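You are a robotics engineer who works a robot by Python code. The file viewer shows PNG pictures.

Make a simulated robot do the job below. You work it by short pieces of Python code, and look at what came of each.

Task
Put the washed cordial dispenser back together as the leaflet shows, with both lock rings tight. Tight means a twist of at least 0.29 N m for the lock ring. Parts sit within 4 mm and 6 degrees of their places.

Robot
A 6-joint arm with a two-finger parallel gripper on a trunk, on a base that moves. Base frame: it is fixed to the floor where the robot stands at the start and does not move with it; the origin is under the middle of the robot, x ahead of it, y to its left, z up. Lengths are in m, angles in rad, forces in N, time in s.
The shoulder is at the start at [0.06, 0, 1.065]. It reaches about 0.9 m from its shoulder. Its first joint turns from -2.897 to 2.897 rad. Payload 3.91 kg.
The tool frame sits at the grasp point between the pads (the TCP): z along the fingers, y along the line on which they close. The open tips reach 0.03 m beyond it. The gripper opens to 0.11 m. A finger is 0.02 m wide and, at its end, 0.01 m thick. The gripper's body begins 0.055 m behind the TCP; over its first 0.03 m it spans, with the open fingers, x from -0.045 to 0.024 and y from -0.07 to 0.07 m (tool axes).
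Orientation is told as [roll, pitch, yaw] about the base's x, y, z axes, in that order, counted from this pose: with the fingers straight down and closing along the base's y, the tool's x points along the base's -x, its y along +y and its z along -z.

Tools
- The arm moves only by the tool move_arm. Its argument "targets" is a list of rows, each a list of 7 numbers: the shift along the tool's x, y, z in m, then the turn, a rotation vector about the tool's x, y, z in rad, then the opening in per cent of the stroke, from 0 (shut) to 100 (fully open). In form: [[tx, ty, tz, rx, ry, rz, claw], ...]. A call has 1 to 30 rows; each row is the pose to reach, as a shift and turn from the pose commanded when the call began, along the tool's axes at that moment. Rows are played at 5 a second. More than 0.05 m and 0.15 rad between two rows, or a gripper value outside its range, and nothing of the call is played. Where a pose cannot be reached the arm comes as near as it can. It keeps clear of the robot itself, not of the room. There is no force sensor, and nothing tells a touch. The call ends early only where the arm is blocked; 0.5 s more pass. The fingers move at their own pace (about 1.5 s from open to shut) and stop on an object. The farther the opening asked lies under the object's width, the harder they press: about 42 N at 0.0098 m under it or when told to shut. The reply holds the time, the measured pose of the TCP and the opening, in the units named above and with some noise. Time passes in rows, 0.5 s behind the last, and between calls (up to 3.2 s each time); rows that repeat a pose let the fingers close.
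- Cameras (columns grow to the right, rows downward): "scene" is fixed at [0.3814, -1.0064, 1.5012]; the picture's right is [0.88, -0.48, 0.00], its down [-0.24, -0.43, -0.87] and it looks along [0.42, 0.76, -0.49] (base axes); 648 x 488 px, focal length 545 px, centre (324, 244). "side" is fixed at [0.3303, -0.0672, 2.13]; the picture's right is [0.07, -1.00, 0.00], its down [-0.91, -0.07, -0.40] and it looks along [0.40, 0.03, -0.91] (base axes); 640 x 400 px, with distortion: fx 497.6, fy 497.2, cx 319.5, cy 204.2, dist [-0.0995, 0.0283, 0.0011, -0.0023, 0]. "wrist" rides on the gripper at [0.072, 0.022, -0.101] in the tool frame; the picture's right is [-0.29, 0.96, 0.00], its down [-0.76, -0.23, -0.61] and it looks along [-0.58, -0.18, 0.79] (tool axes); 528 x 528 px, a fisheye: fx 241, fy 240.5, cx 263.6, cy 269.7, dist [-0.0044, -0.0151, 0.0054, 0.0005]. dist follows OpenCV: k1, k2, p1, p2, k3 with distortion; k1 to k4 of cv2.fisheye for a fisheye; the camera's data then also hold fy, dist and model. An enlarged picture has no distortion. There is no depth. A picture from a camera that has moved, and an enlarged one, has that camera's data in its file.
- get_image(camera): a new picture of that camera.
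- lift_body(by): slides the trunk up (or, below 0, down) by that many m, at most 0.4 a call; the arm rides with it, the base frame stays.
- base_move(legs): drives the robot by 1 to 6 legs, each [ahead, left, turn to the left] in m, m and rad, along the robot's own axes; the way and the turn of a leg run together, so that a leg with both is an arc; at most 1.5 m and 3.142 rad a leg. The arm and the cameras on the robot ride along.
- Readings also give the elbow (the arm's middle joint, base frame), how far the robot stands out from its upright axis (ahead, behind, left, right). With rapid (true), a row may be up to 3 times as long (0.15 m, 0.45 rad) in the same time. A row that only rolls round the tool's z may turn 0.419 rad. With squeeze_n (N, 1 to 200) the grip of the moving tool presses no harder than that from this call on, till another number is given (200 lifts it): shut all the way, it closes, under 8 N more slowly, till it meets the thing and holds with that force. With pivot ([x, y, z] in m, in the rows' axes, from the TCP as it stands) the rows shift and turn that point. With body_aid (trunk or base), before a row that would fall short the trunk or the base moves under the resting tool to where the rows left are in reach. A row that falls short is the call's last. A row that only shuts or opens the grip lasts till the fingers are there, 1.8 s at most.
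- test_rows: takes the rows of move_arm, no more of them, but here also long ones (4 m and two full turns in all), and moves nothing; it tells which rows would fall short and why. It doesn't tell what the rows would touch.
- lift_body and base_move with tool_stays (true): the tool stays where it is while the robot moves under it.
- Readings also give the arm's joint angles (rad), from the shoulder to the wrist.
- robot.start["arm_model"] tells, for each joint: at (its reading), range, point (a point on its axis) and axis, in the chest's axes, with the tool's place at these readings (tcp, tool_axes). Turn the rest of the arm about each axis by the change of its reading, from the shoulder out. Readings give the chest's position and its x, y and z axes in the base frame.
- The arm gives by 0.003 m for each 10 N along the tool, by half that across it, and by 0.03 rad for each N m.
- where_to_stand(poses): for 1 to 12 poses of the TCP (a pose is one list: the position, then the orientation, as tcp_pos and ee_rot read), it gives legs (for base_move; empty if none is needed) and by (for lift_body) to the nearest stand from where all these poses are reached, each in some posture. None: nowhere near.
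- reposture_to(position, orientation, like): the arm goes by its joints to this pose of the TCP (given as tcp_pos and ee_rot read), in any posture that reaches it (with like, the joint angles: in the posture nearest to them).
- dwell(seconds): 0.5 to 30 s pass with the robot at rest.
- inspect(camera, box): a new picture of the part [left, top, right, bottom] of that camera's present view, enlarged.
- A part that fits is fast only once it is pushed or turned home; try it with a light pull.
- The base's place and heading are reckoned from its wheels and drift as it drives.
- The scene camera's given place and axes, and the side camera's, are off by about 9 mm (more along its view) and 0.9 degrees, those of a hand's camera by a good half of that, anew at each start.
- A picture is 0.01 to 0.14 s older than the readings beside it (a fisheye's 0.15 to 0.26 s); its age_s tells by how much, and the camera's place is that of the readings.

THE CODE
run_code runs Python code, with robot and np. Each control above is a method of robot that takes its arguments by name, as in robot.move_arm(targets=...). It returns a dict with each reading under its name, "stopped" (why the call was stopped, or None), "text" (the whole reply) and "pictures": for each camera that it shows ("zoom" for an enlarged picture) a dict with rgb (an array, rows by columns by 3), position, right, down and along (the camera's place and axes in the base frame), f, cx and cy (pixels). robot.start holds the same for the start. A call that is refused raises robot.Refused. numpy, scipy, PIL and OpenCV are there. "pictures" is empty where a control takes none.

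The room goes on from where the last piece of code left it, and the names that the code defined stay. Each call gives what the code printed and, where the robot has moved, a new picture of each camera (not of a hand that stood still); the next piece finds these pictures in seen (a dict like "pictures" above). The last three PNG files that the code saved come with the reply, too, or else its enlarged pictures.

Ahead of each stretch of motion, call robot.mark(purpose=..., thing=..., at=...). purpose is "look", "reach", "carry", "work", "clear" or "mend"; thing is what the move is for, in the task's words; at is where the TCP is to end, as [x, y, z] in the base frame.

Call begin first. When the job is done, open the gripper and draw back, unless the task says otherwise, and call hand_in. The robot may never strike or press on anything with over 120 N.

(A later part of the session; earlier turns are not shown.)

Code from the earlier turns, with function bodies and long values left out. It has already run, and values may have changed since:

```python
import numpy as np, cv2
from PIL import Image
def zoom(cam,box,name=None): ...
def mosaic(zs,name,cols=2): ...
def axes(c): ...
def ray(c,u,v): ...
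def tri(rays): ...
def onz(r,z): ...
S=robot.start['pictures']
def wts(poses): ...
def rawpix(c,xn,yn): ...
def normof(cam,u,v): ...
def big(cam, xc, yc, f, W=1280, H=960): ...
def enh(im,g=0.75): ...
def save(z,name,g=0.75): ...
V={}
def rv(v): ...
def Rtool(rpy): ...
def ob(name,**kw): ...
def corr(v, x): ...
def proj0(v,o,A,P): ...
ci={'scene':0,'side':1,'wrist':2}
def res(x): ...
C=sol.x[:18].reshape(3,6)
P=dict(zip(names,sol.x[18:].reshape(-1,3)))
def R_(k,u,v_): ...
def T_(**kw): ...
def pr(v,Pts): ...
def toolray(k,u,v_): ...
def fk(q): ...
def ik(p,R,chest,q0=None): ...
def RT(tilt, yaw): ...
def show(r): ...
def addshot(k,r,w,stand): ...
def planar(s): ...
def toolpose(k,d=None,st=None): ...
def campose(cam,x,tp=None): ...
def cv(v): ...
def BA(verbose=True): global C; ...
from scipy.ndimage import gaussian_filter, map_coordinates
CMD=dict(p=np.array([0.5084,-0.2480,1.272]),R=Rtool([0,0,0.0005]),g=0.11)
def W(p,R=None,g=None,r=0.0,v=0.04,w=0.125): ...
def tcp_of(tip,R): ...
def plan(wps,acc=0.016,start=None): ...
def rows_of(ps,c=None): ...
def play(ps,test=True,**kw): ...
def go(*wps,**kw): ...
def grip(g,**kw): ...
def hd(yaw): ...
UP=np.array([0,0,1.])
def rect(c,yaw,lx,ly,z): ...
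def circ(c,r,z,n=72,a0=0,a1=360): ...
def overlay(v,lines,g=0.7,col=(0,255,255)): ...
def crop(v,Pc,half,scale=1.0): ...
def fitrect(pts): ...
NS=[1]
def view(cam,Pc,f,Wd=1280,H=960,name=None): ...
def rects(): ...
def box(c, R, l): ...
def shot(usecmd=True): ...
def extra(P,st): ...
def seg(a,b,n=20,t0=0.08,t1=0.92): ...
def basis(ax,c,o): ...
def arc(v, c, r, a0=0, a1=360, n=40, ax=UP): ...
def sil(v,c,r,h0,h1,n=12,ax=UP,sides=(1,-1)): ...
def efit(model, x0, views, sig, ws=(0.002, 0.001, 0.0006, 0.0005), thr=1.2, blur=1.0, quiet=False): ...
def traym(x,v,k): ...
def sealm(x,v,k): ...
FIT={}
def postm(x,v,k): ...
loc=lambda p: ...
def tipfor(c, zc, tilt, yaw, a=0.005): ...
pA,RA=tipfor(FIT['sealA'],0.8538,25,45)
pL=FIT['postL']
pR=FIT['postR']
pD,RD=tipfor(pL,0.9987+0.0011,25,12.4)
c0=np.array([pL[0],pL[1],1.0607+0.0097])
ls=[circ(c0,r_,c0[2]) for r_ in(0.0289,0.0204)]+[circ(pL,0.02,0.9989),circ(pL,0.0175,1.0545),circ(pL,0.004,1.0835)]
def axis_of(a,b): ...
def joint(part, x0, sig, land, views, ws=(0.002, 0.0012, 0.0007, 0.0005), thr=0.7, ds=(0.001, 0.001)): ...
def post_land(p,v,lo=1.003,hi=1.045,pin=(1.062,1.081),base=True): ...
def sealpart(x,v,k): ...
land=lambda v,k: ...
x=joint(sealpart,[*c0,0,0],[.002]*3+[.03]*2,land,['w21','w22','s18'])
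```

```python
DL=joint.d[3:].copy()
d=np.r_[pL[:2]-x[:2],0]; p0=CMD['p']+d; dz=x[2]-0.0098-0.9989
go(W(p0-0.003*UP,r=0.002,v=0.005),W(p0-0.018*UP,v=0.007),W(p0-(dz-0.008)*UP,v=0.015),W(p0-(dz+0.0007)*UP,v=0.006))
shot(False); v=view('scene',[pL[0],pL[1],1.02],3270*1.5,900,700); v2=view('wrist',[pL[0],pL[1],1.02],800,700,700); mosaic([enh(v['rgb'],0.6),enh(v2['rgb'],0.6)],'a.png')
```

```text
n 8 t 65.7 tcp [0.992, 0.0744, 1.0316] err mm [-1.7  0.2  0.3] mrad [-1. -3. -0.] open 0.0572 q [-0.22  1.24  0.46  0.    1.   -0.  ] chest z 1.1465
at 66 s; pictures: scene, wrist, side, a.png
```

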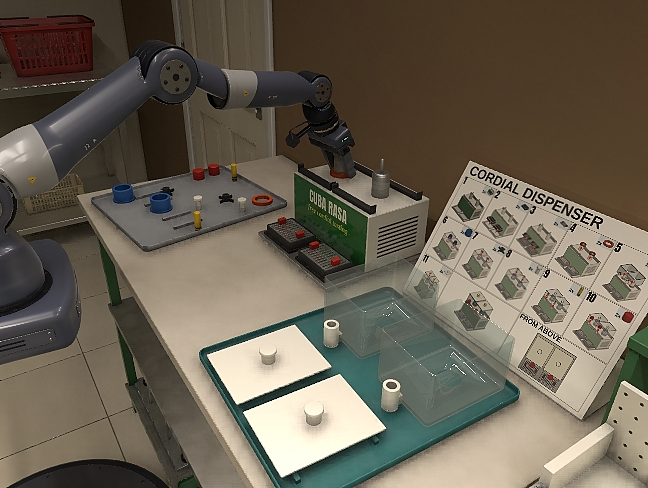

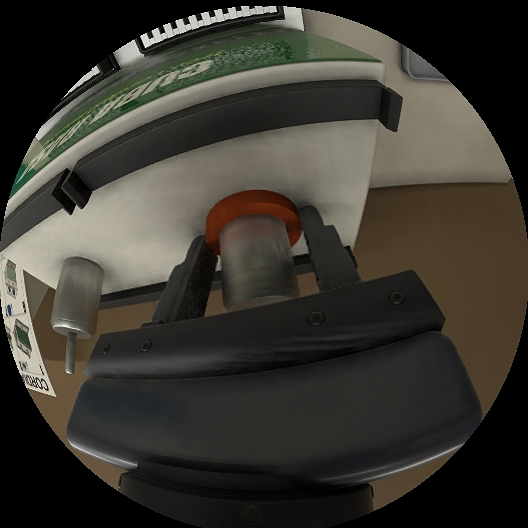

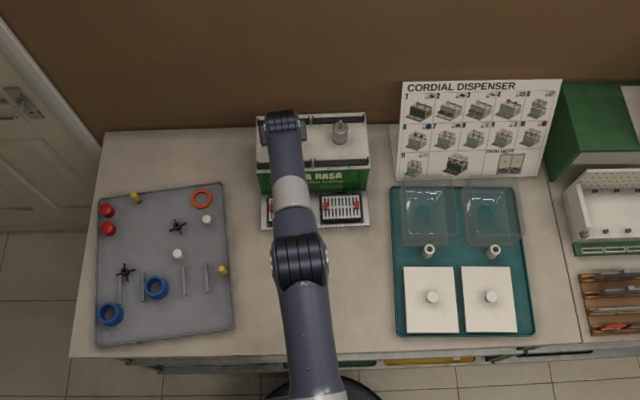

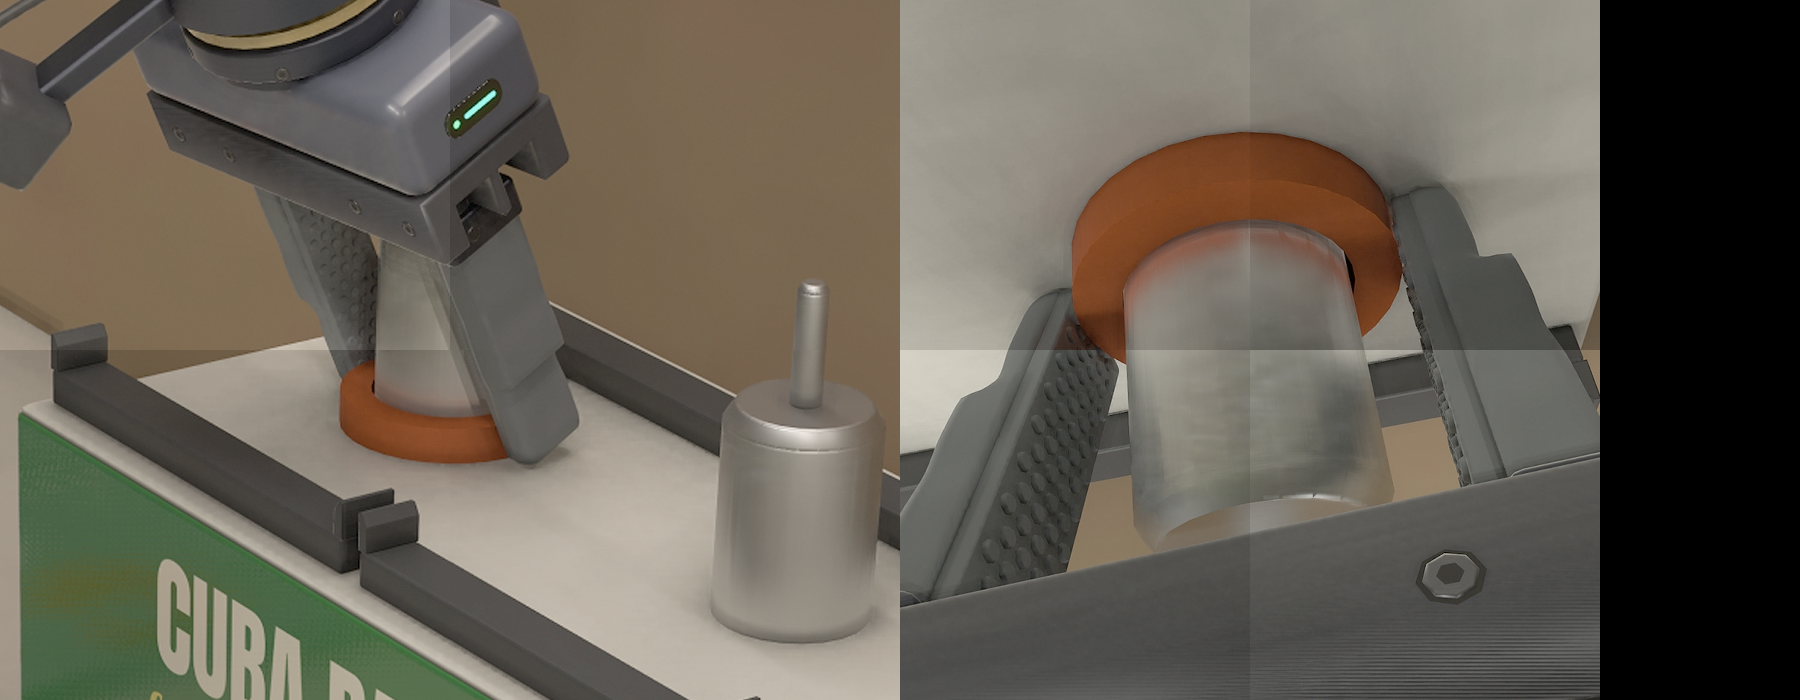

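```python
robot.mark(purpose='clear',thing='seal',at=(CMD['p']+0.1*UP).tolist())
grip(0.068)
pA,RA=tipfor(FIT['sealB'],0.8545,25,32)
robot.mark(purpose='reach',thing='seal',at=pA.tolist())
go(W(CMD['p']+0.11*UP-0.012*hd(12),r=0.02),W(pA+0.22*UP-0.01*hd(32),RA,r=0.1),W(pA+0.02*UP,RA,v=0.035),W(pA,v=0.012))
grip(0)
pD,RD=tipfor(pR,0.9987+0.0011,25,1.5); pD[1]-=0.0008
robot.mark(purpose='carry',thing='seal',at=pD.tolist())
go(W(CMD['p']+0.25*UP-0.015*hd(32),r=0.12),W([0.92,0.05,1.145],RT(25,10),r=0.08),W(pD+0.105*UP,RD,r=0.015),W(pD+0.062*UP,RD,v=0.015))
shot(); c0=np.array([pR[0],pR[1],1.0602+0.0097])
view('wrist',c0-0.015*UP,1100,900,900,'w23'); view('scene',c0,3270*1.5,700,600,'s19'); view('wrist',[pL[0],pL[1],1.04],700,700,700,'w24')
land=lambda v,k: post_land(pR,v,hi=1.03,pin=(1.066,1.081)) if k=='w23' else post_land(pL,v,lo=1.015,base=False)
x=joint(sealpart,[*c0,0,0],[.002]*3+[.03]*2,land,['w23','w24','s19']); print(x,(x[:2]-pR[:2])*1000); mosaic(efit.ims,'a.png',3)
```

```text
n 1 t 66.2 tcp [0.9924, 0.0739, 1.0301] err mm [-1.3 -0.3 -1.2] mrad [ 1. -3.  1.] open 0.068 q [-0.21  1.24  0.46  0.    1.   -0.  ] chest z 1.1465
n 18 t 70.1 tcp [0.8729, 0.3037, 0.8856] err mm [ 0.   0.2 -0.3] mrad [-3. -3. -4.] open 0.068 q [-0.57  1.38  0.65 -0.01  0.68  0.02] chest z 1.1471
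n 1 t 72.1 tcp [0.8724, 0.3041, 0.8863] err mm [-0.5  0.6  0.4] mrad [-4.  5. -4.] open 0.0562 q [-0.56  1.38  0.65 -0.01  0.69  0.02] chest z 1.1471
n 20 t 76.7 tcp [1.0117, -0.07, 1.092] err mm [ 0.3 -1.2 -1.2] mrad [-3.  4. -0.] open 0.0562 q [-0.02  1.21  0.34  0.    1.16 -0.  ] chest z 1.1469
  w23 n 154 / 156 med|e| mm 0.07
  w24 n 48 / 132 med|e| mm 0.08
  s19 n 63 / 66 med|e| mm 0.05
 tool error mrad,mm [ 3.1   2.58  2.77  0.76  0.78 -1.13]
[ 1.0209 -0.0683  1.0699 -0.001  -0.0024] [ 1.7542 -0.5279]
at 77 s; pictures: scene, wrist, side, a.png
```

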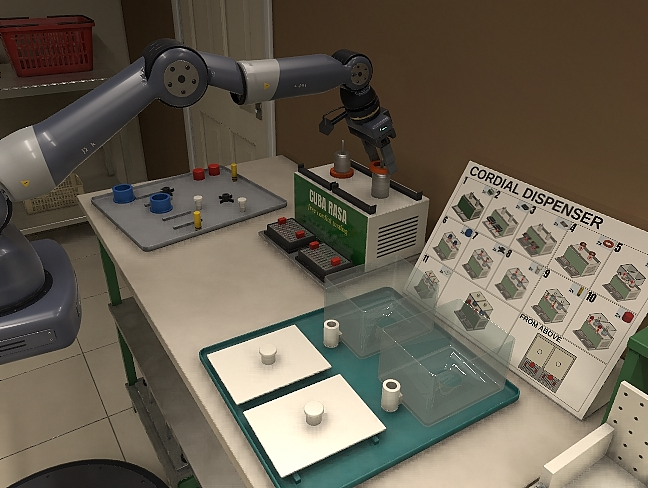

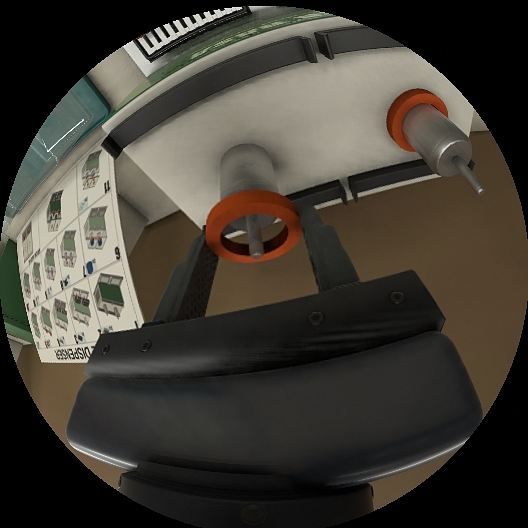

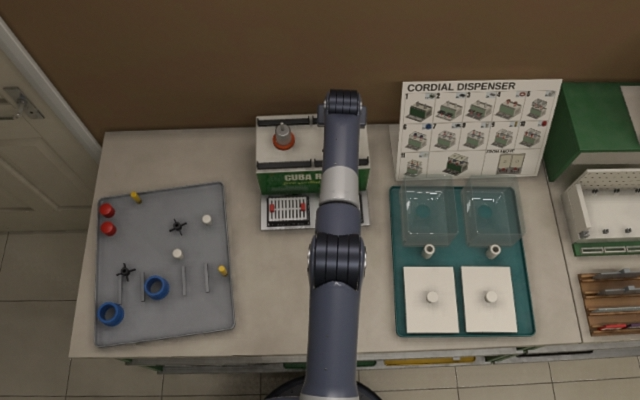

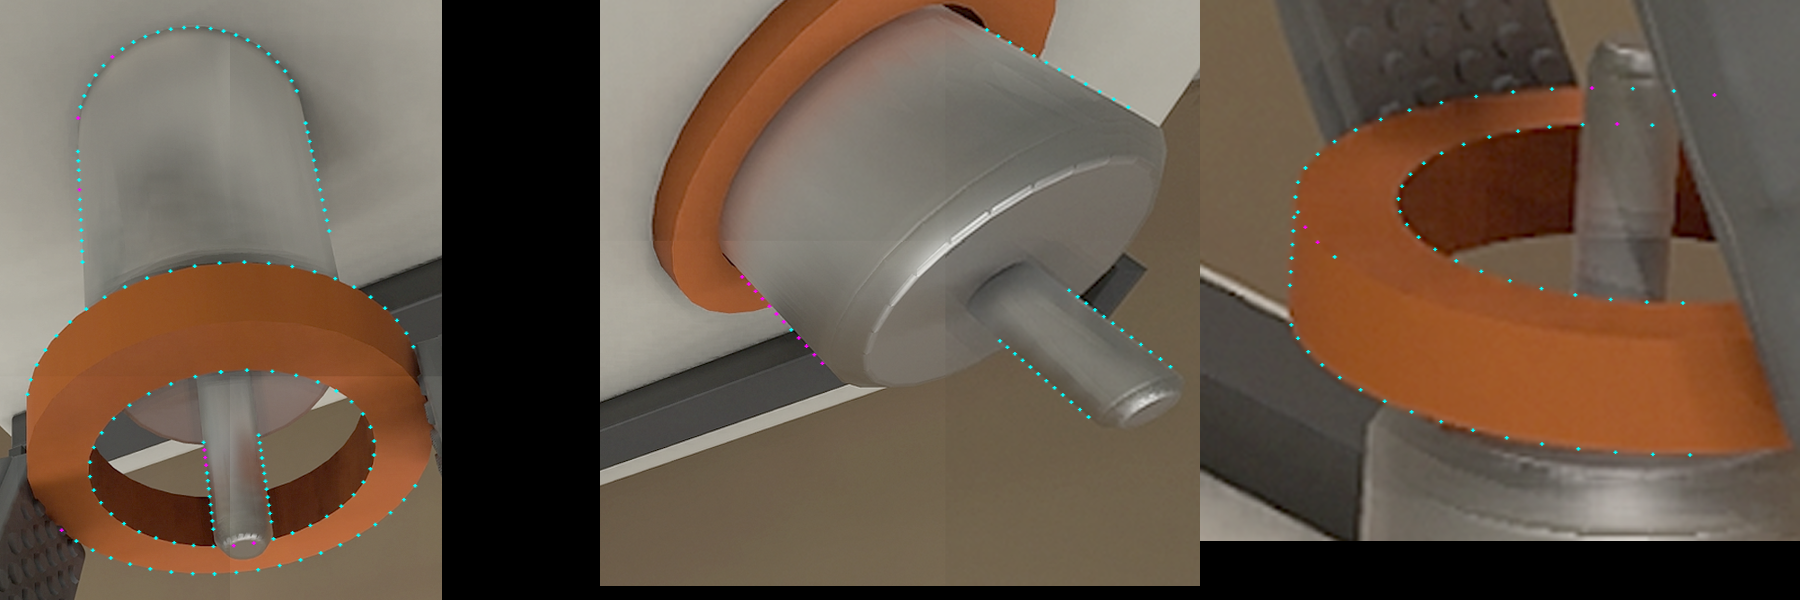

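```python
DR=joint.d[3:].copy()
d=np.r_[pR[:2]-x[:2],0]; p0=CMD['p']+d; dz=x[2]-0.0098-0.9989
go(W(p0-0.003*UP,r=0.002,v=0.005),W(p0-0.018*UP,v=0.007),W(p0-(dz-0.008)*UP,v=0.015),W(p0-(dz+0.0007)*UP,v=0.006))
shot(False)
def tapm(x,v,k):
    c=x[:3]; return np.concatenate([arc(v,c,x[3],110,250,20),arc(v,c,x[4],0,360,40),sil(v,c,x[3],-0.025,-0.004,10),arc(v,c-x[5]*UP,x[3]-0.0005,-50,50,14)])
ims=[]
for n in 'LR':
    FIT['tap'+n]=efit(tapm,[*P['tap'+n],0.014,0.0085,0.047],['s3','t3'],[.002]*6); print(FIT['tap'+n]); ims+=efit.ims
    h0=T_(t3=(241,249),s3=(435,412))[0] if n=='L' else T_(t3=(623,251),s3=(815,752))[0]
    FIT['hole'+n]=efit(lambda x,v,k: arc(v,x[:3],x[3],0,360,60),[*h0,0.021],['s3','t3','w4'],[.002]*4,thr=0.4,blur=1.5); print(FIT['hole'+n]); ims+=efit.ims[:2]
    d=FIT['hole'+n][:2]-FIT['tap'+n][:2]; print('len',np.linalg.norm(d),'yaw',np.degrees(np.arctan2(d[1],d[0])))
mosaic([cv2.resize(i,None,fx=0.6,fy=0.6,interpolation=cv2.INTER_AREA) for i in ims],'a.png',4)
v=view('scene',[1.01,0,1.02],3270,800,600); save(v,'b.png',0.6)
```

```text
n 8 t 78.5 tcp [1.0097, -0.0692, 1.032] err mm [ 0.  -1.   0.7] mrad [-0.  5.  1.] open 0.0562 q [-0.02  1.25  0.45  0.    1.01 -0.  ] chest z 1.1469
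  s3 n 92 / 94 med|e| mm 0.07
  t3 n 93 / 94 med|e| mm 0.10
[ 0.7649 -0.3224  0.8986  0.0135  0.0084  0.0452]
  s3 n 51 / 60 med|e| mm 0.15
  t3 n 60 / 60 med|e| mm 0.13
  w4 n 59 / 60 med|e| mm 0.33
[ 0.8897 -0.314   0.8563  0.0206]
len 0.12505965233595992 yaw 3.859813005941433
  s3 n 89 / 94 med|e| mm 0.05
  t3 n 92 / 94 med|e| mm 0.09
[ 0.7768 -0.4979  0.8985  0.0134  0.0084  0.045 ]
  s3 n 52 / 60 med|e| mm 0.15
  t3 n 60 / 60 med|e| mm 0.17
  w4 n 59 / 60 med|e| mm 0.35
[ 0.9016 -0.4895  0.856   0.0205]
len 0.12503136279393012 yaw 3.8543143093666603
at 78 s; pictures: scene, wrist, side, a.png, b.png
```

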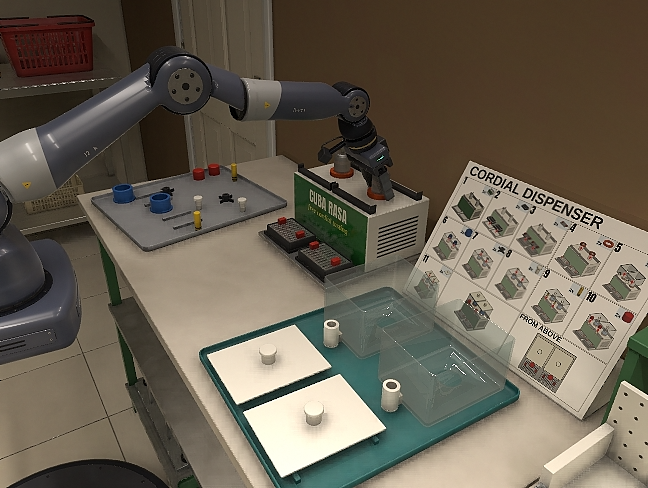

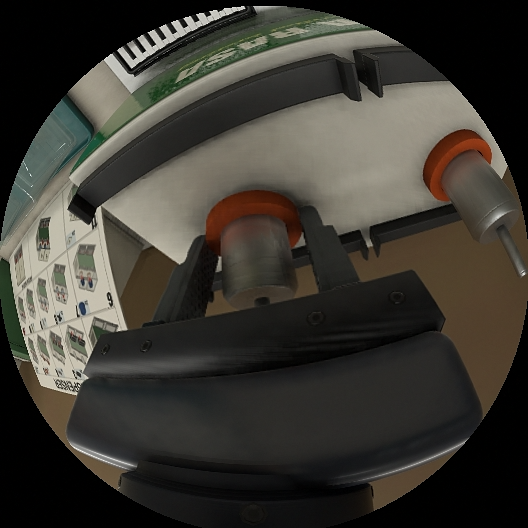

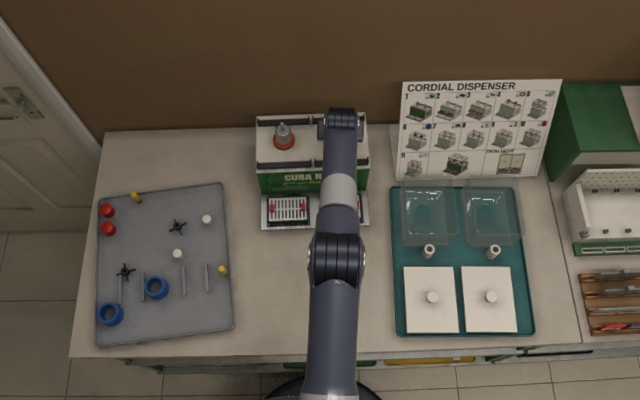

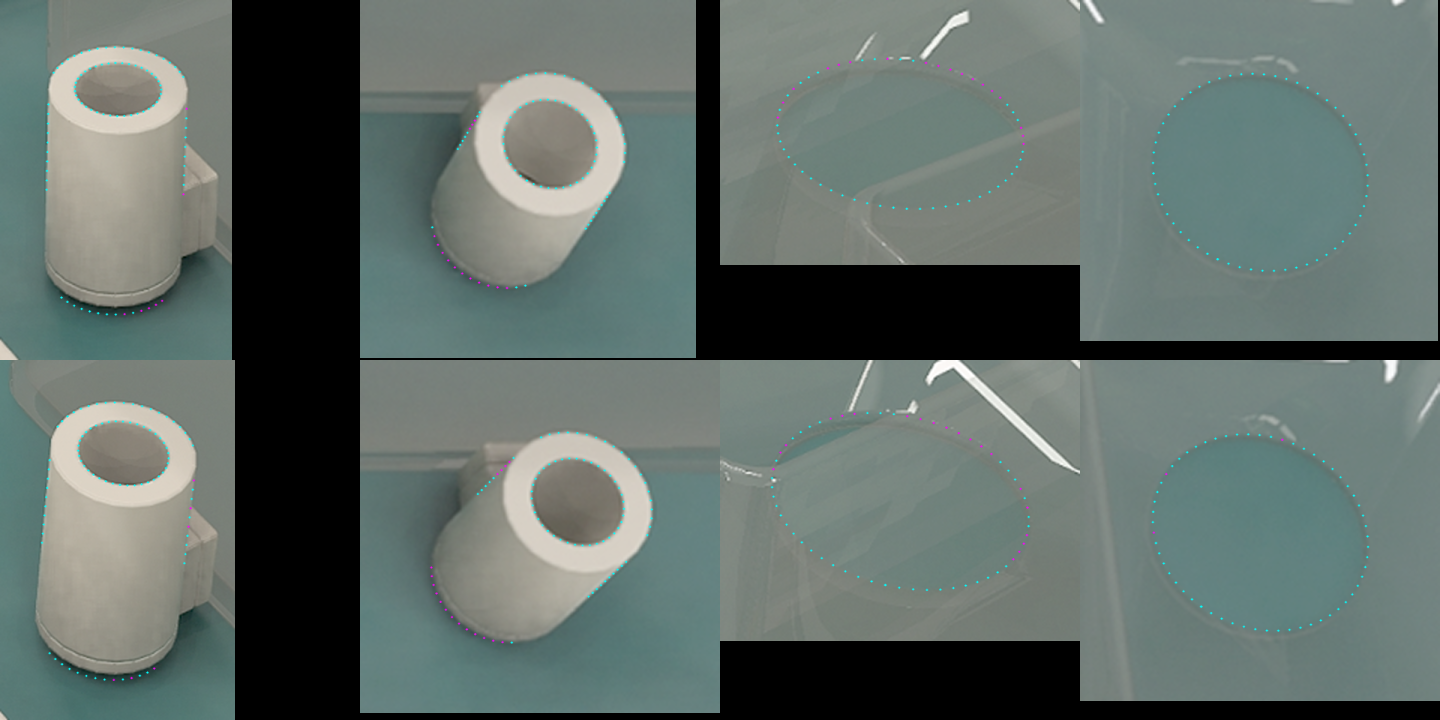

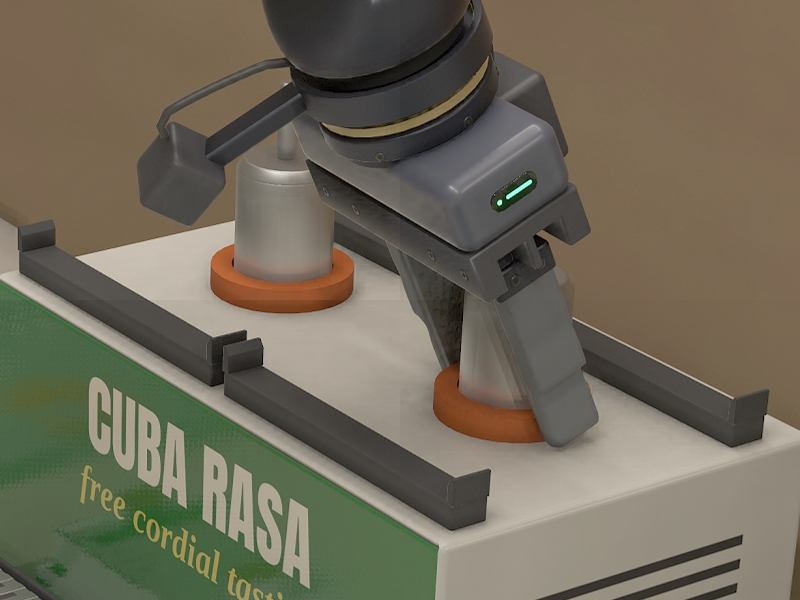

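```python
def L2W(h,yaw,q): q=np.array(q,float); return np.array([h[0],h[1],0])+q@rv([0,0,np.radians(yaw)]).T
def W2L(h,yaw,p): return (np.array(p)-[h[0],h[1],0])@rv([0,0,np.radians(yaw)])
def stretch(v,lo=1,hi=99):
    im=v['rgb'].astype(np.float32); im=im-gaussian_filter(im,(25,25,0)); w=dict(v); w['rgb']=np.clip(128+im*6,0,255).astype(np.uint8); return w
hR=FIT['holeR']; yb=3.855
def bowl_lines(h,yaw,z0,x0=-0.1025,x1=0.0675,w=0.065,H=0.104):
    c=L2W(h,yaw,[(x0+x1)/2,0,0]); return [rect(c,yaw,x1-x0,2*w,z0),rect(c,yaw,x1-x0,2*w,z0+H)]
ls=bowl_lines(hR,yb,0.8525)
Image.fromarray(overlay(stretch(crop('t3',L2W(hR,yb,[-0.02,0,0.9]),(260,260),2.2)),ls,1,(255,0,0))).save('a.png')
Image.fromarray(overlay(stretch(crop('s3',L2W(hR,yb,[-0.02,0,0.9]),(450,420),1.4)),ls,1,(255,0,0))).save('b.png')
yd=7.05
for nme,uv in dict(fl_in=(124,470),fr_in=(527,455),fl_out=(111,470),fr_out=(538,455),bl_in=(126,135),br_in=(513,115),Rfl_in=(571,452),Rfr_in=(974,437)).items():
    print(nme,W2L(pL if nme[0]!='R' else pR,yd,onz(R_('t2',*uv),1.009)))
print([W2L(pL,yd,T_(t2=a,s2=b)[0]) for a,b in(((117,484),(294,234)),((111,429),(328,201)))], W2L(pR,yd,T_(t2=(981,449),s2=(724,481))[0]),W2L(pR,yd,T_(t2=(948,113),s2=(1005,402))[0]))
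```

```text
fl_in [-0.0775  0.066   1.009 ]
fr_in [-0.0782 -0.0655  1.009 ]
fl_out [-0.0773  0.0703  1.009 ]
fr_out [-0.0784 -0.0691  1.009 ]
bl_in [0.0511 0.0658 1.009 ]
br_in [ 0.0528 -0.0658  1.009 ]
Rfl_in [-0.0778  0.0659  1.009 ]
Rfr_in [-0.0786 -0.0661  1.009 ]
[array([-0.0821,  0.0686,  1.0074]), array([-0.0664,  0.0691,  1.0178])] [-0.0838 -0.0679  1.0107] [ 0.0464 -0.0679  1.0094]
at 78 s; pictures: a.png, b.png
```

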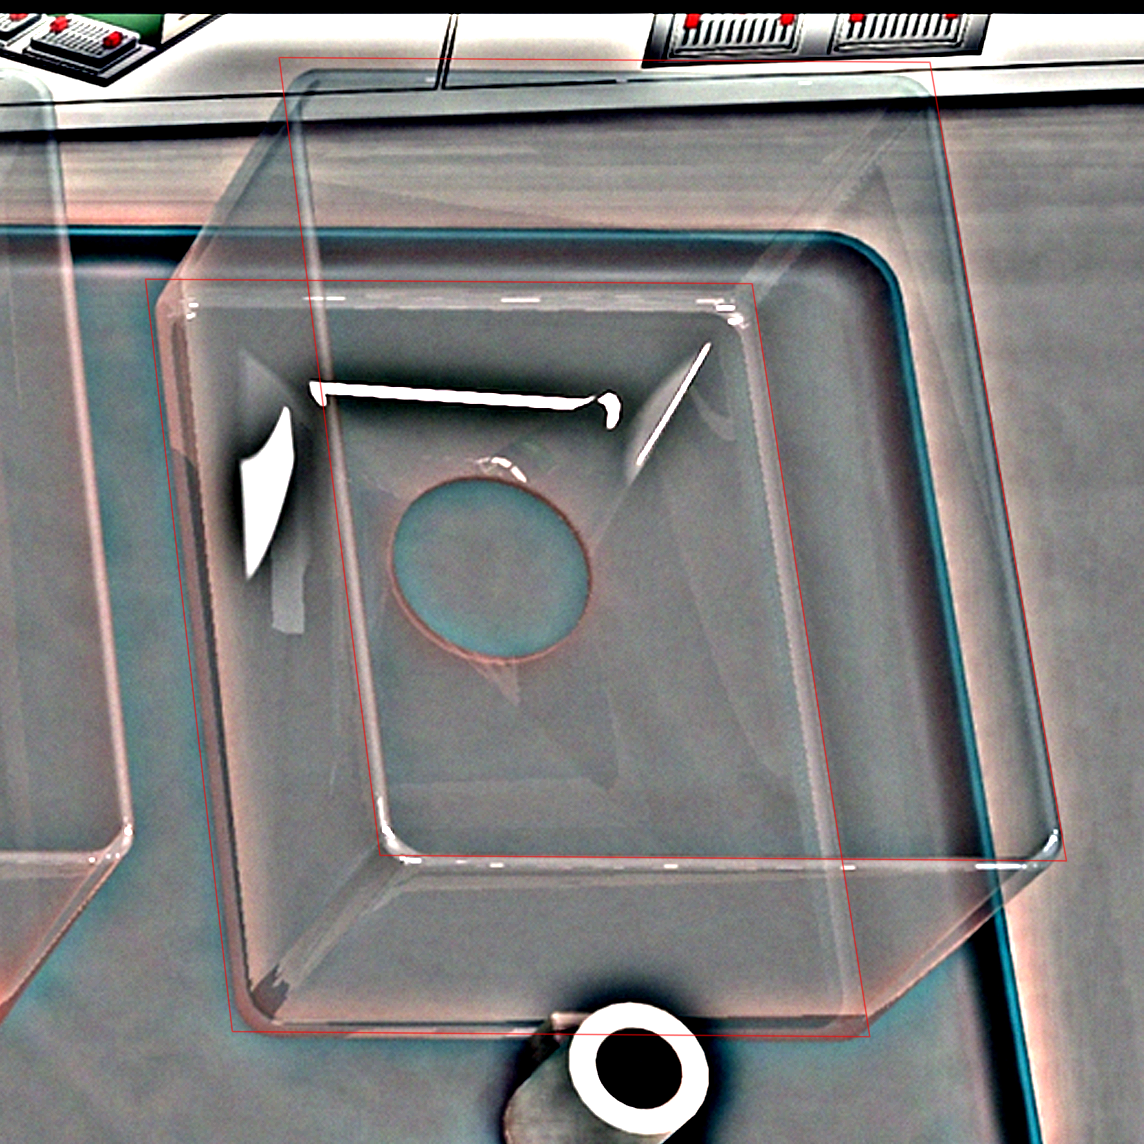

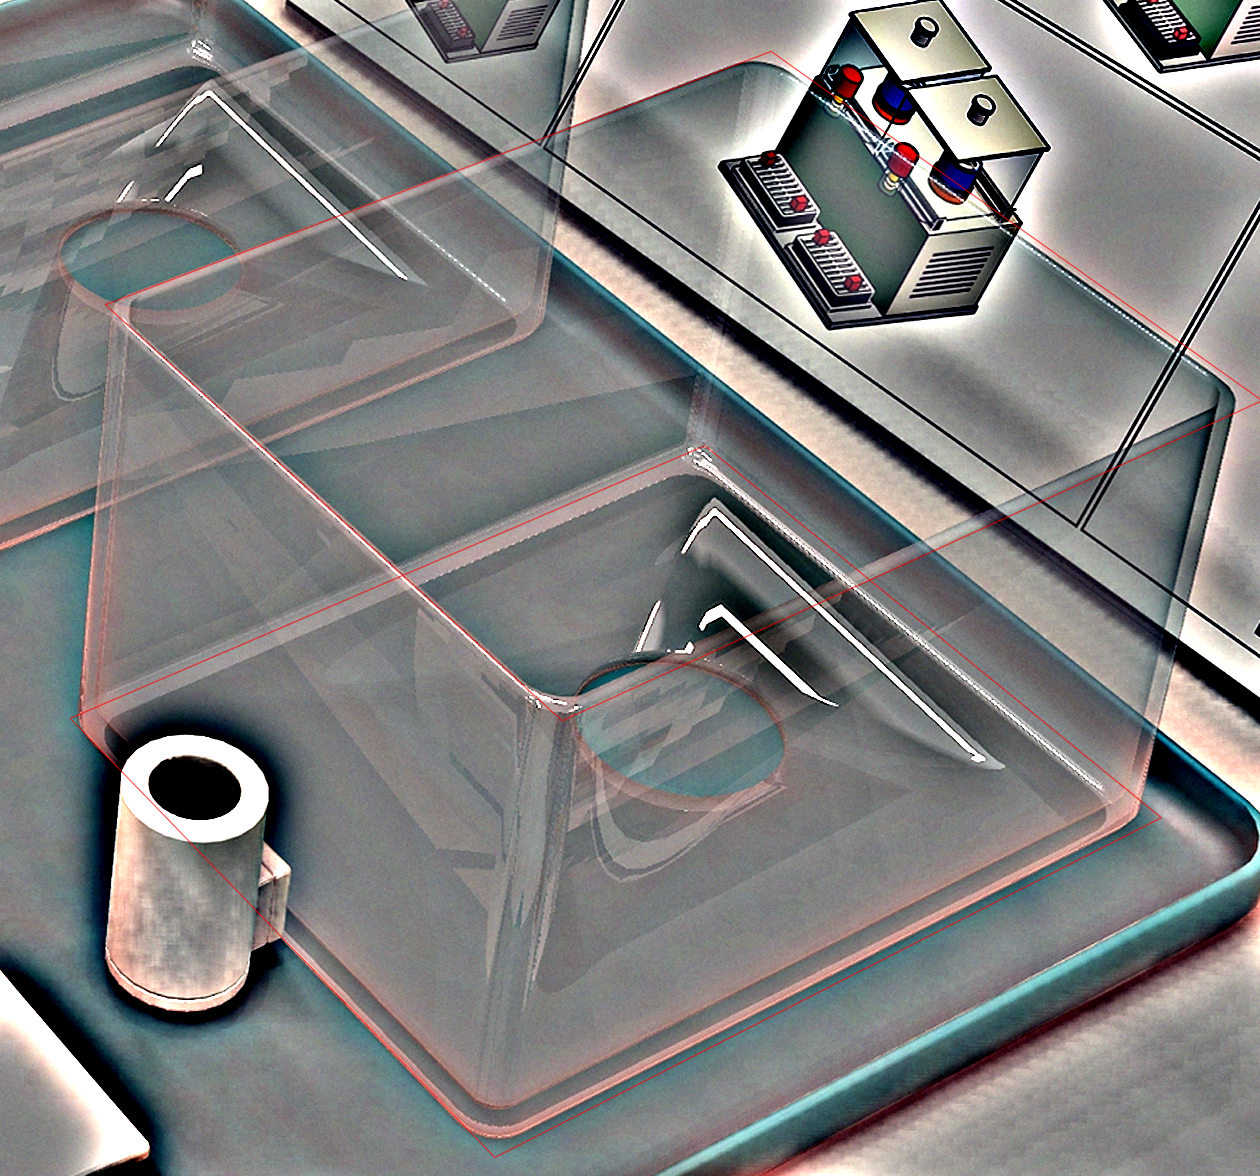

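```python
S0={k:dict(v,cam=k,shot=0) for k,v in S.items()}
def raw_ray(cam,u,v_):
    xn,yn=normof(cam,u,v_); o,A=campose(cam,C[ci[cam]]); d=A.T@[xn,yn,1]; return o,d/np.linalg.norm(d)
print('leaflet TL',tri([raw_ray('scene',470,160),raw_ray('side',402,82)]),'BL',tri([raw_ray('scene',402,293),raw_ray('side',396,181)]))
robot.mark(purpose='clear',thing='seal',at=(CMD['p']+0.1*UP).tolist())
grip(0.068)
TB=26
def bowlgrip(h,yaw,z0,side): R=RT(TB,yaw); return tcp_of(L2W(h,yaw,[-0.02,side*0.063,z0+0.064]),R),R
pA,RA=bowlgrip(FIT['holeR'],yb,0.853,1)
robot.mark(purpose='reach',thing='bowl',at=pA.tolist())
go(W(CMD['p']+0.11*UP-0.012*hd(2),r=0.02),W(pA+0.15*UP,RA,0.026,r=0.09),W(pA+0.055*UP,RA,v=0.035),W(pA,v=0.02))
shot(); ls=bowl_lines(hR,yb,0.853,x1=0.065,w=0.0643)+[circ(hR,0.0206,hR[2]),circ(FIT['tapR'],0.0135,0.8986),circ(FIT['tapL'],0.0135,0.8986)]
view('wrist',L2W(hR,yb,[-0.07,0.02,0.88]),500,1300,1100,'w25'); Image.fromarray(overlay('w25',ls)).save('a.png')
```

```text
leaflet TL (array([ 1.1287, -0.216 ,  1.1142]), [np.float64(0.0007881686189798164), np.float64(0.0007881686189797277)]) BL (array([ 0.9794, -0.2374,  0.8508]), [np.float64(0.0011176041107968057), np.float64(0.001117604110796874)])
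n 1 t 79.2 tcp [1.0093, -0.0696, 1.032] err mm [-0.4 -1.4  0.7] mrad [-1. -1.  2.] open 0.0682 q [-0.02  1.24  0.46  0.    1.   -0.  ] chest z 1.1469
n 19 t 84.0 tcp [0.8642, -0.4287, 0.9446] err mm [-0.1  0.2  0.6] mrad [ 2. -1. -3.] open 0.026 q [ 0.59  1.22  0.8   0.39  0.8  -0.88] chest z 1.1472
at 84 s; pictures: scene, wrist, side, a.png
```

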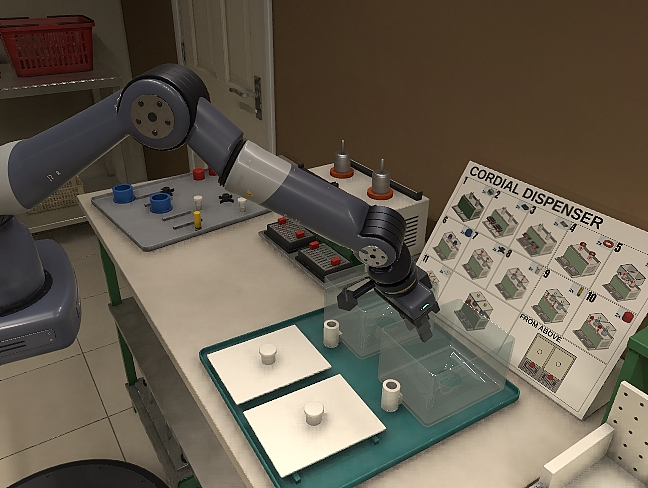

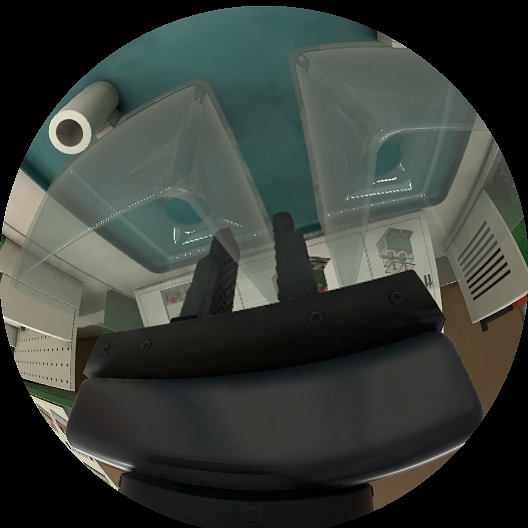

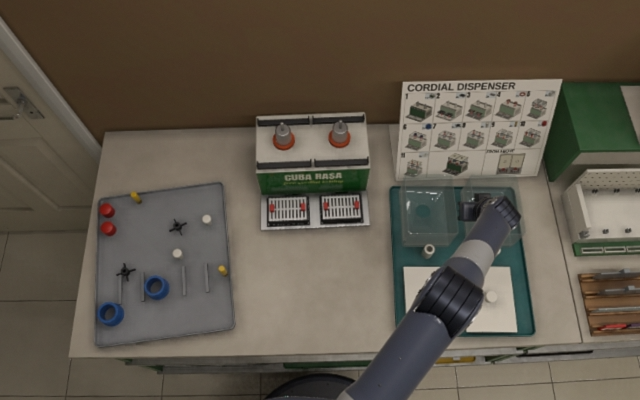

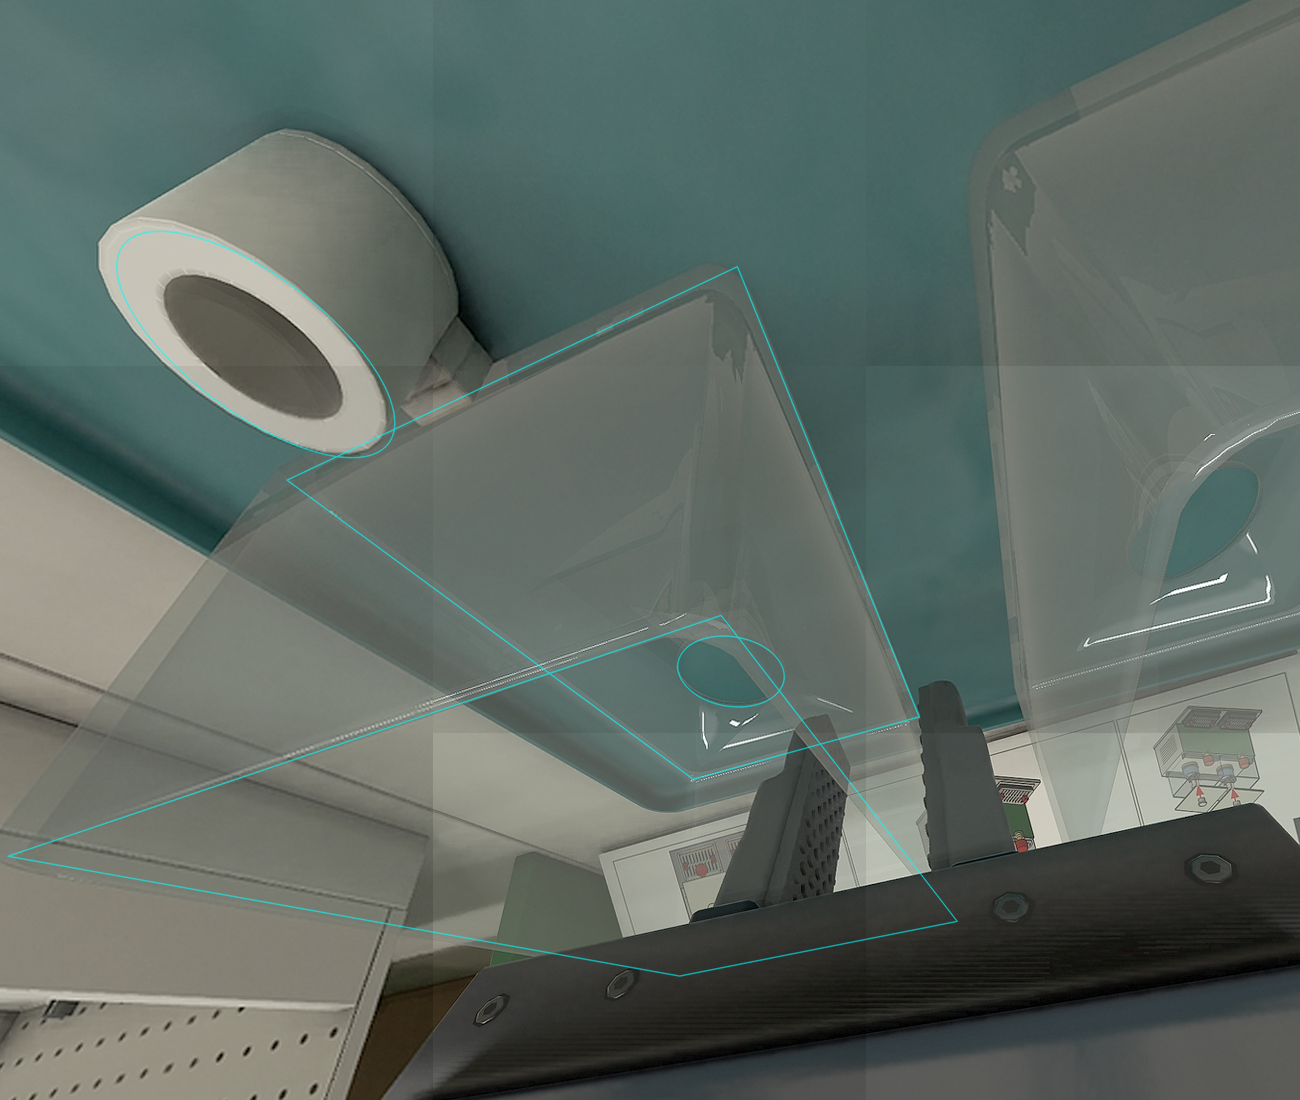

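```python
grip(0,squeeze_n=42)
pD,RD=bowlgrip(pL,yd,1.009,1); pD+=[0,-0.001,0.0005]
robot.mark(purpose='carry',thing='bowl',at=pD.tolist())
top=pD[2]+0.092
go(W(CMD['p']+0.02*UP,v=0.012),W([CMD['p'][0]-0.005,CMD['p'][1],top],r=0.10,v=0.035),W([0.91,-0.12,top],RT(TB,5.5),r=0.1,v=0.035),W(pD+0.092*UP,RD,r=0.008,v=0.035),W(pD+0.056*UP,RD,v=0.012))
shot(); z0=1.009+0.056
ls=bowl_lines(pL,yd,z0,x1=0.065,w=0.0643)+[circ(pL,0.0206,z0+0.003),circ(L2W(pL,yd,[-0.125,0,0]),0.0135,z0+0.0456),circ(pL,0.0175,1.0545)]
view('wrist',L2W(pL,yd,[-0.055,0.02,z0+0.02]),550,1300,1100,'w26'); Image.fromarray(overlay('w26',ls)).save('a.png')
view('scene',L2W(pL,yd,[-0.035,0,z0+0.03]),3270*1.3,1300,1000,'s20'); Image.fromarray(overlay('s20',ls)).save('b.png')
```

```text
n 1 t 84.8 tcp [0.8643, -0.4293, 0.9443] err mm [ 0.  -0.4  0.3] mrad [ 2. -1. -3.] open 0.0029 q [ 0.6   1.22  0.79  0.39  0.8  -0.88] chest z 1.1472
n 28 t 91.5 tcp [0.9584, 0.1346, 1.1563] err mm [-2.2  0.1 -0.2] mrad [ 0. -0. -0.] open 0.0029 q [-0.33  1.09  0.4  -0.09  1.21  0.22] chest z 1.1457
at 92 s; pictures: scene, wrist, side, a.png, b.png
```

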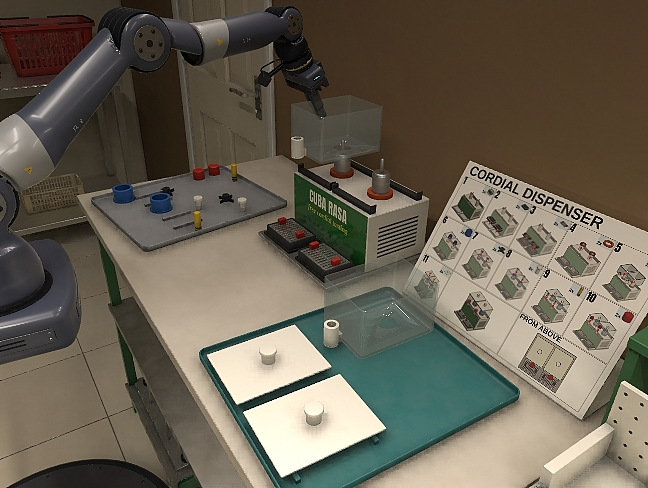

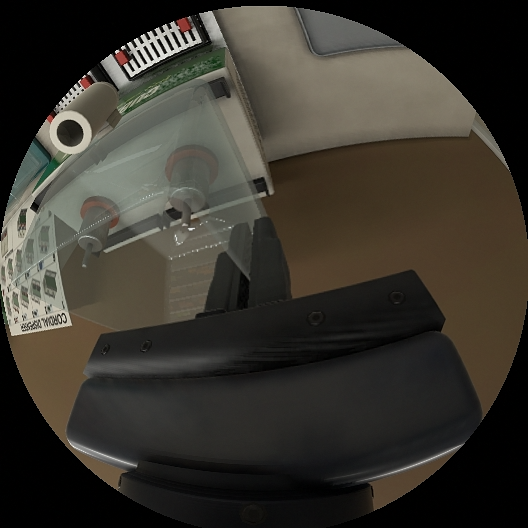

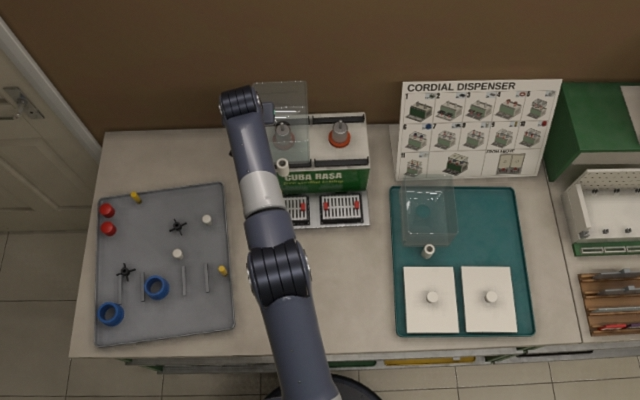

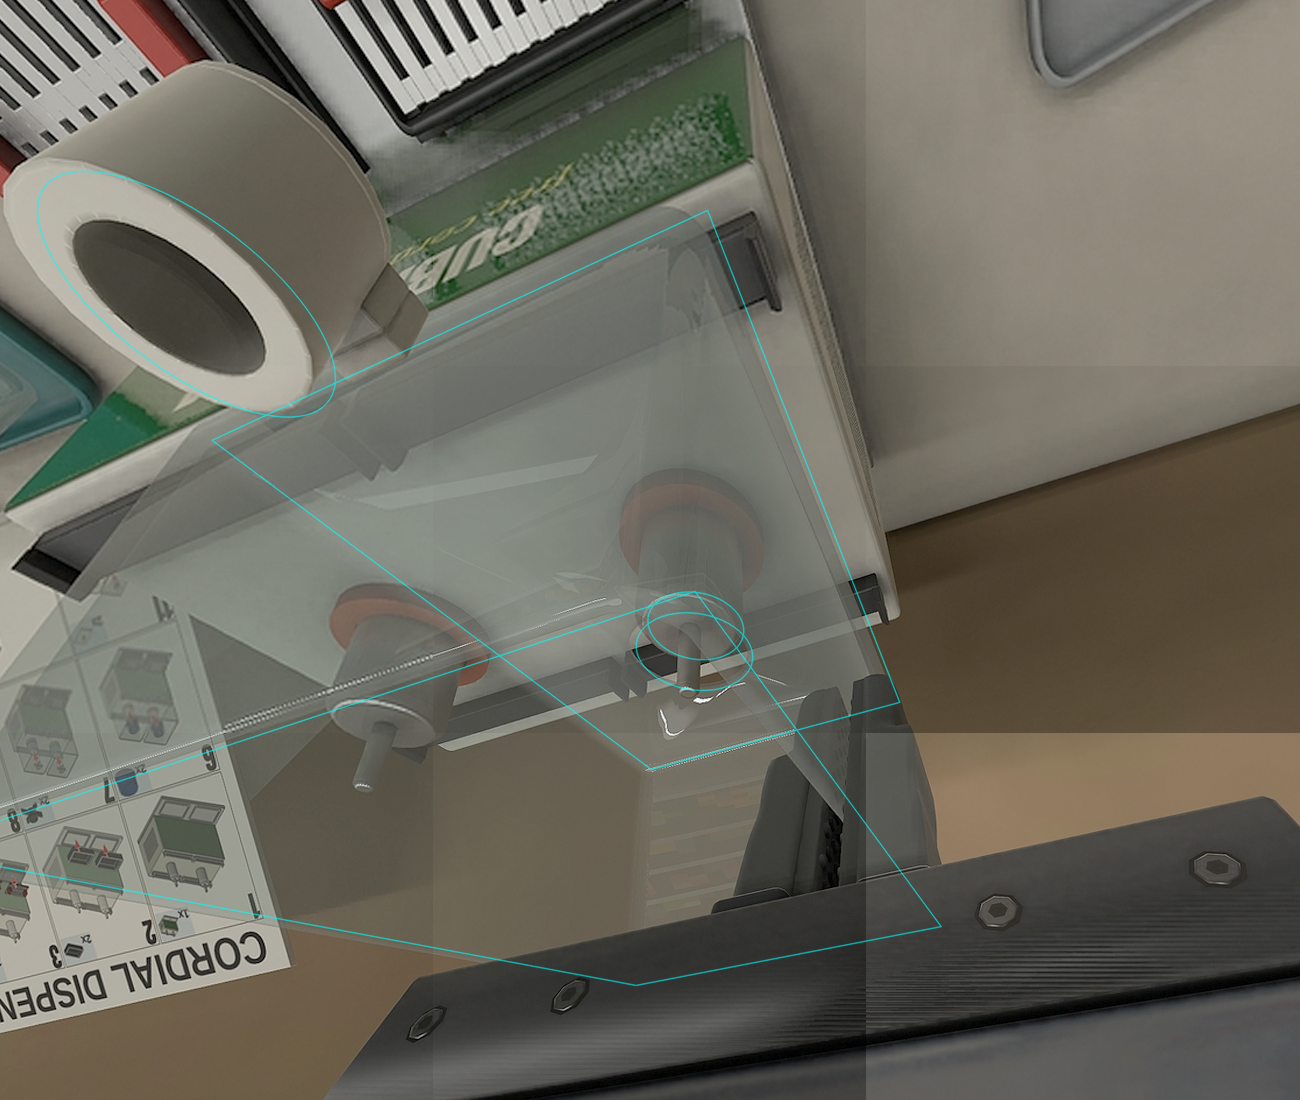

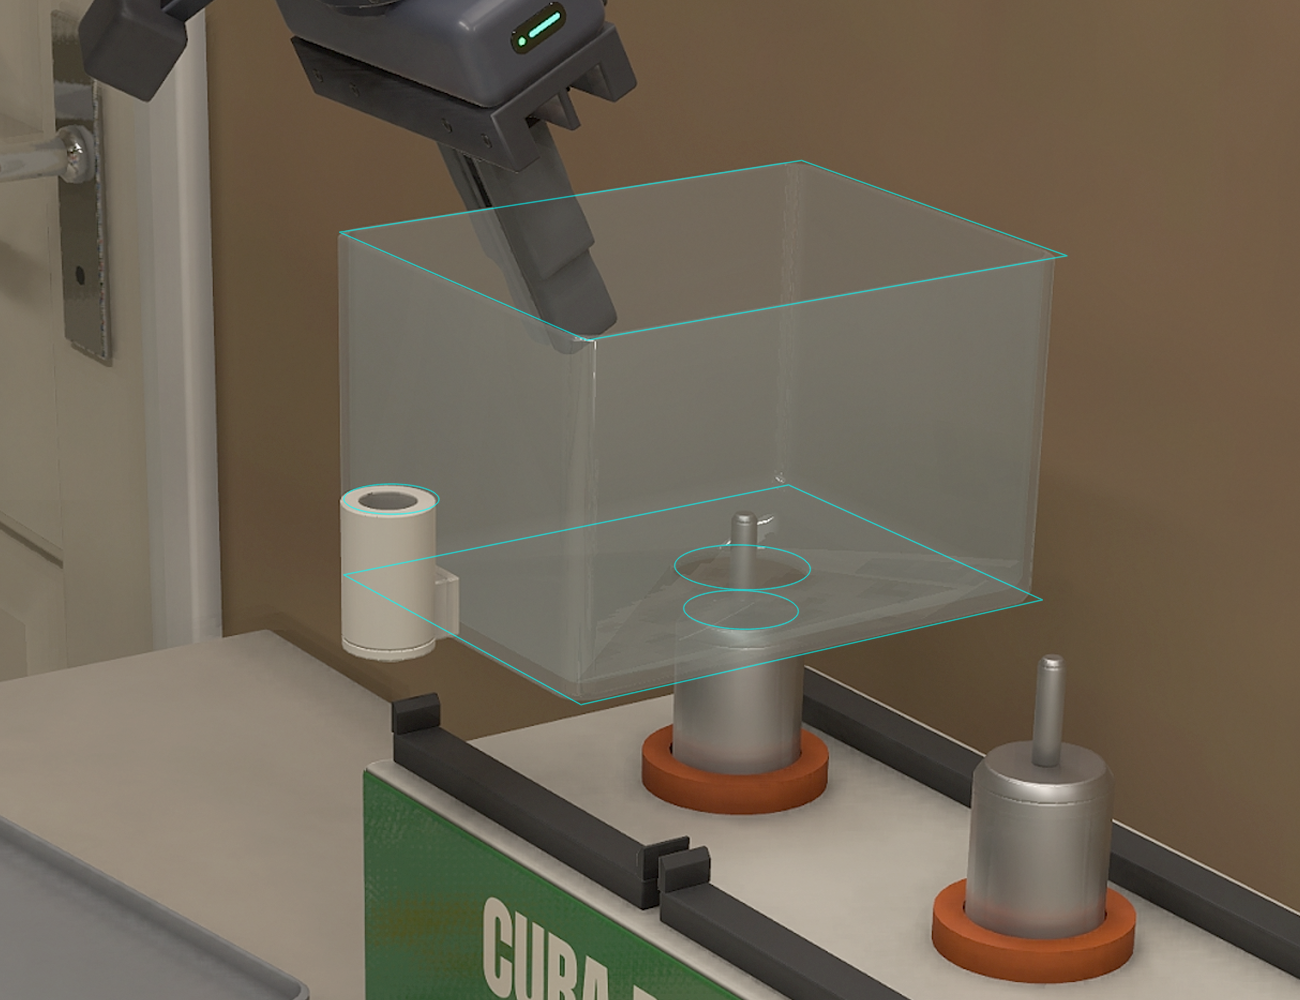

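```python
view('side',L2W(pL,yd,[-0.035,0,z0+0.04]),2980*1.2,800,900,'t10')
def bpose(x): return np.array(x[:3]),rv([0,0,np.radians(x[5])])@rv([x[3],x[4],0])
def bowlm(x,v,k):
    c,R=bpose(x); w,x0,x1,H,rc=x[6:11]; ax=R[:,2]; Wp=lambda *q: c+R@np.array(q); tap=Wp(-0.125,0,0.0456); L=[]
    L+=[arc(v,tap,0.0135,110,250,16,ax),arc(v,tap,0.0084,0,360,30,ax),sil(v,tap,0.0135,-0.02,-0.004,10,ax)]
    if v['cam']=='scene':
        L+=[sil(v,Wp(x0+rc,w-rc,0),rc,0.04,0.095,16,ax,(-1,)),sil(v,Wp(x1-rc,-w+rc,0),rc,0.01,0.095,16,ax,(1,))]
        L+=[seg(Wp(x0,w,H),Wp(x1,w,H),24),seg(Wp(x1,w,H),Wp(x1,-w,H),20)]
    elif v['cam']=='side':
        L+=[arc(v,Wp(0,0,0.002),0.0206,0,360,40,ax),seg(Wp(x1,w,H),Wp(x1,-w,H),20),seg(Wp(x0,-w,H),Wp(x1,-w,H),24),seg(Wp(x0,w,H),Wp(x1,w,H),24)]
    return np.concatenate(L)
x=efit(bowlm,[pL[0]-0.0005,pL[1],z0,0,0,yd,0.0643,-0.103,0.065,0.1035,0.005],['s20','t10'],[.002]*3+[.01,.01,0.5]+[0.0005]*4+[0.001],thr=0.5); print(x,(x[:2]-pL[:2])*1000)
Image.fromarray(overlay(stretch(V['t10']),ls,1,(255,0,0))).save('b.png'); mosaic(efit.ims,'a.png')
```

```text
s20 n 140 / 142 med|e| mm 0.08
  t10 n 165 / 174 med|e| mm 0.10
[ 0.9993  0.0758  1.0655 -0.0002 -0.0029  7.2216  0.0652 -0.103   0.0633  0.1042  0.0044] [-1.8483 -1.2524]
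at 92 s; pictures: b.png, a.png
```

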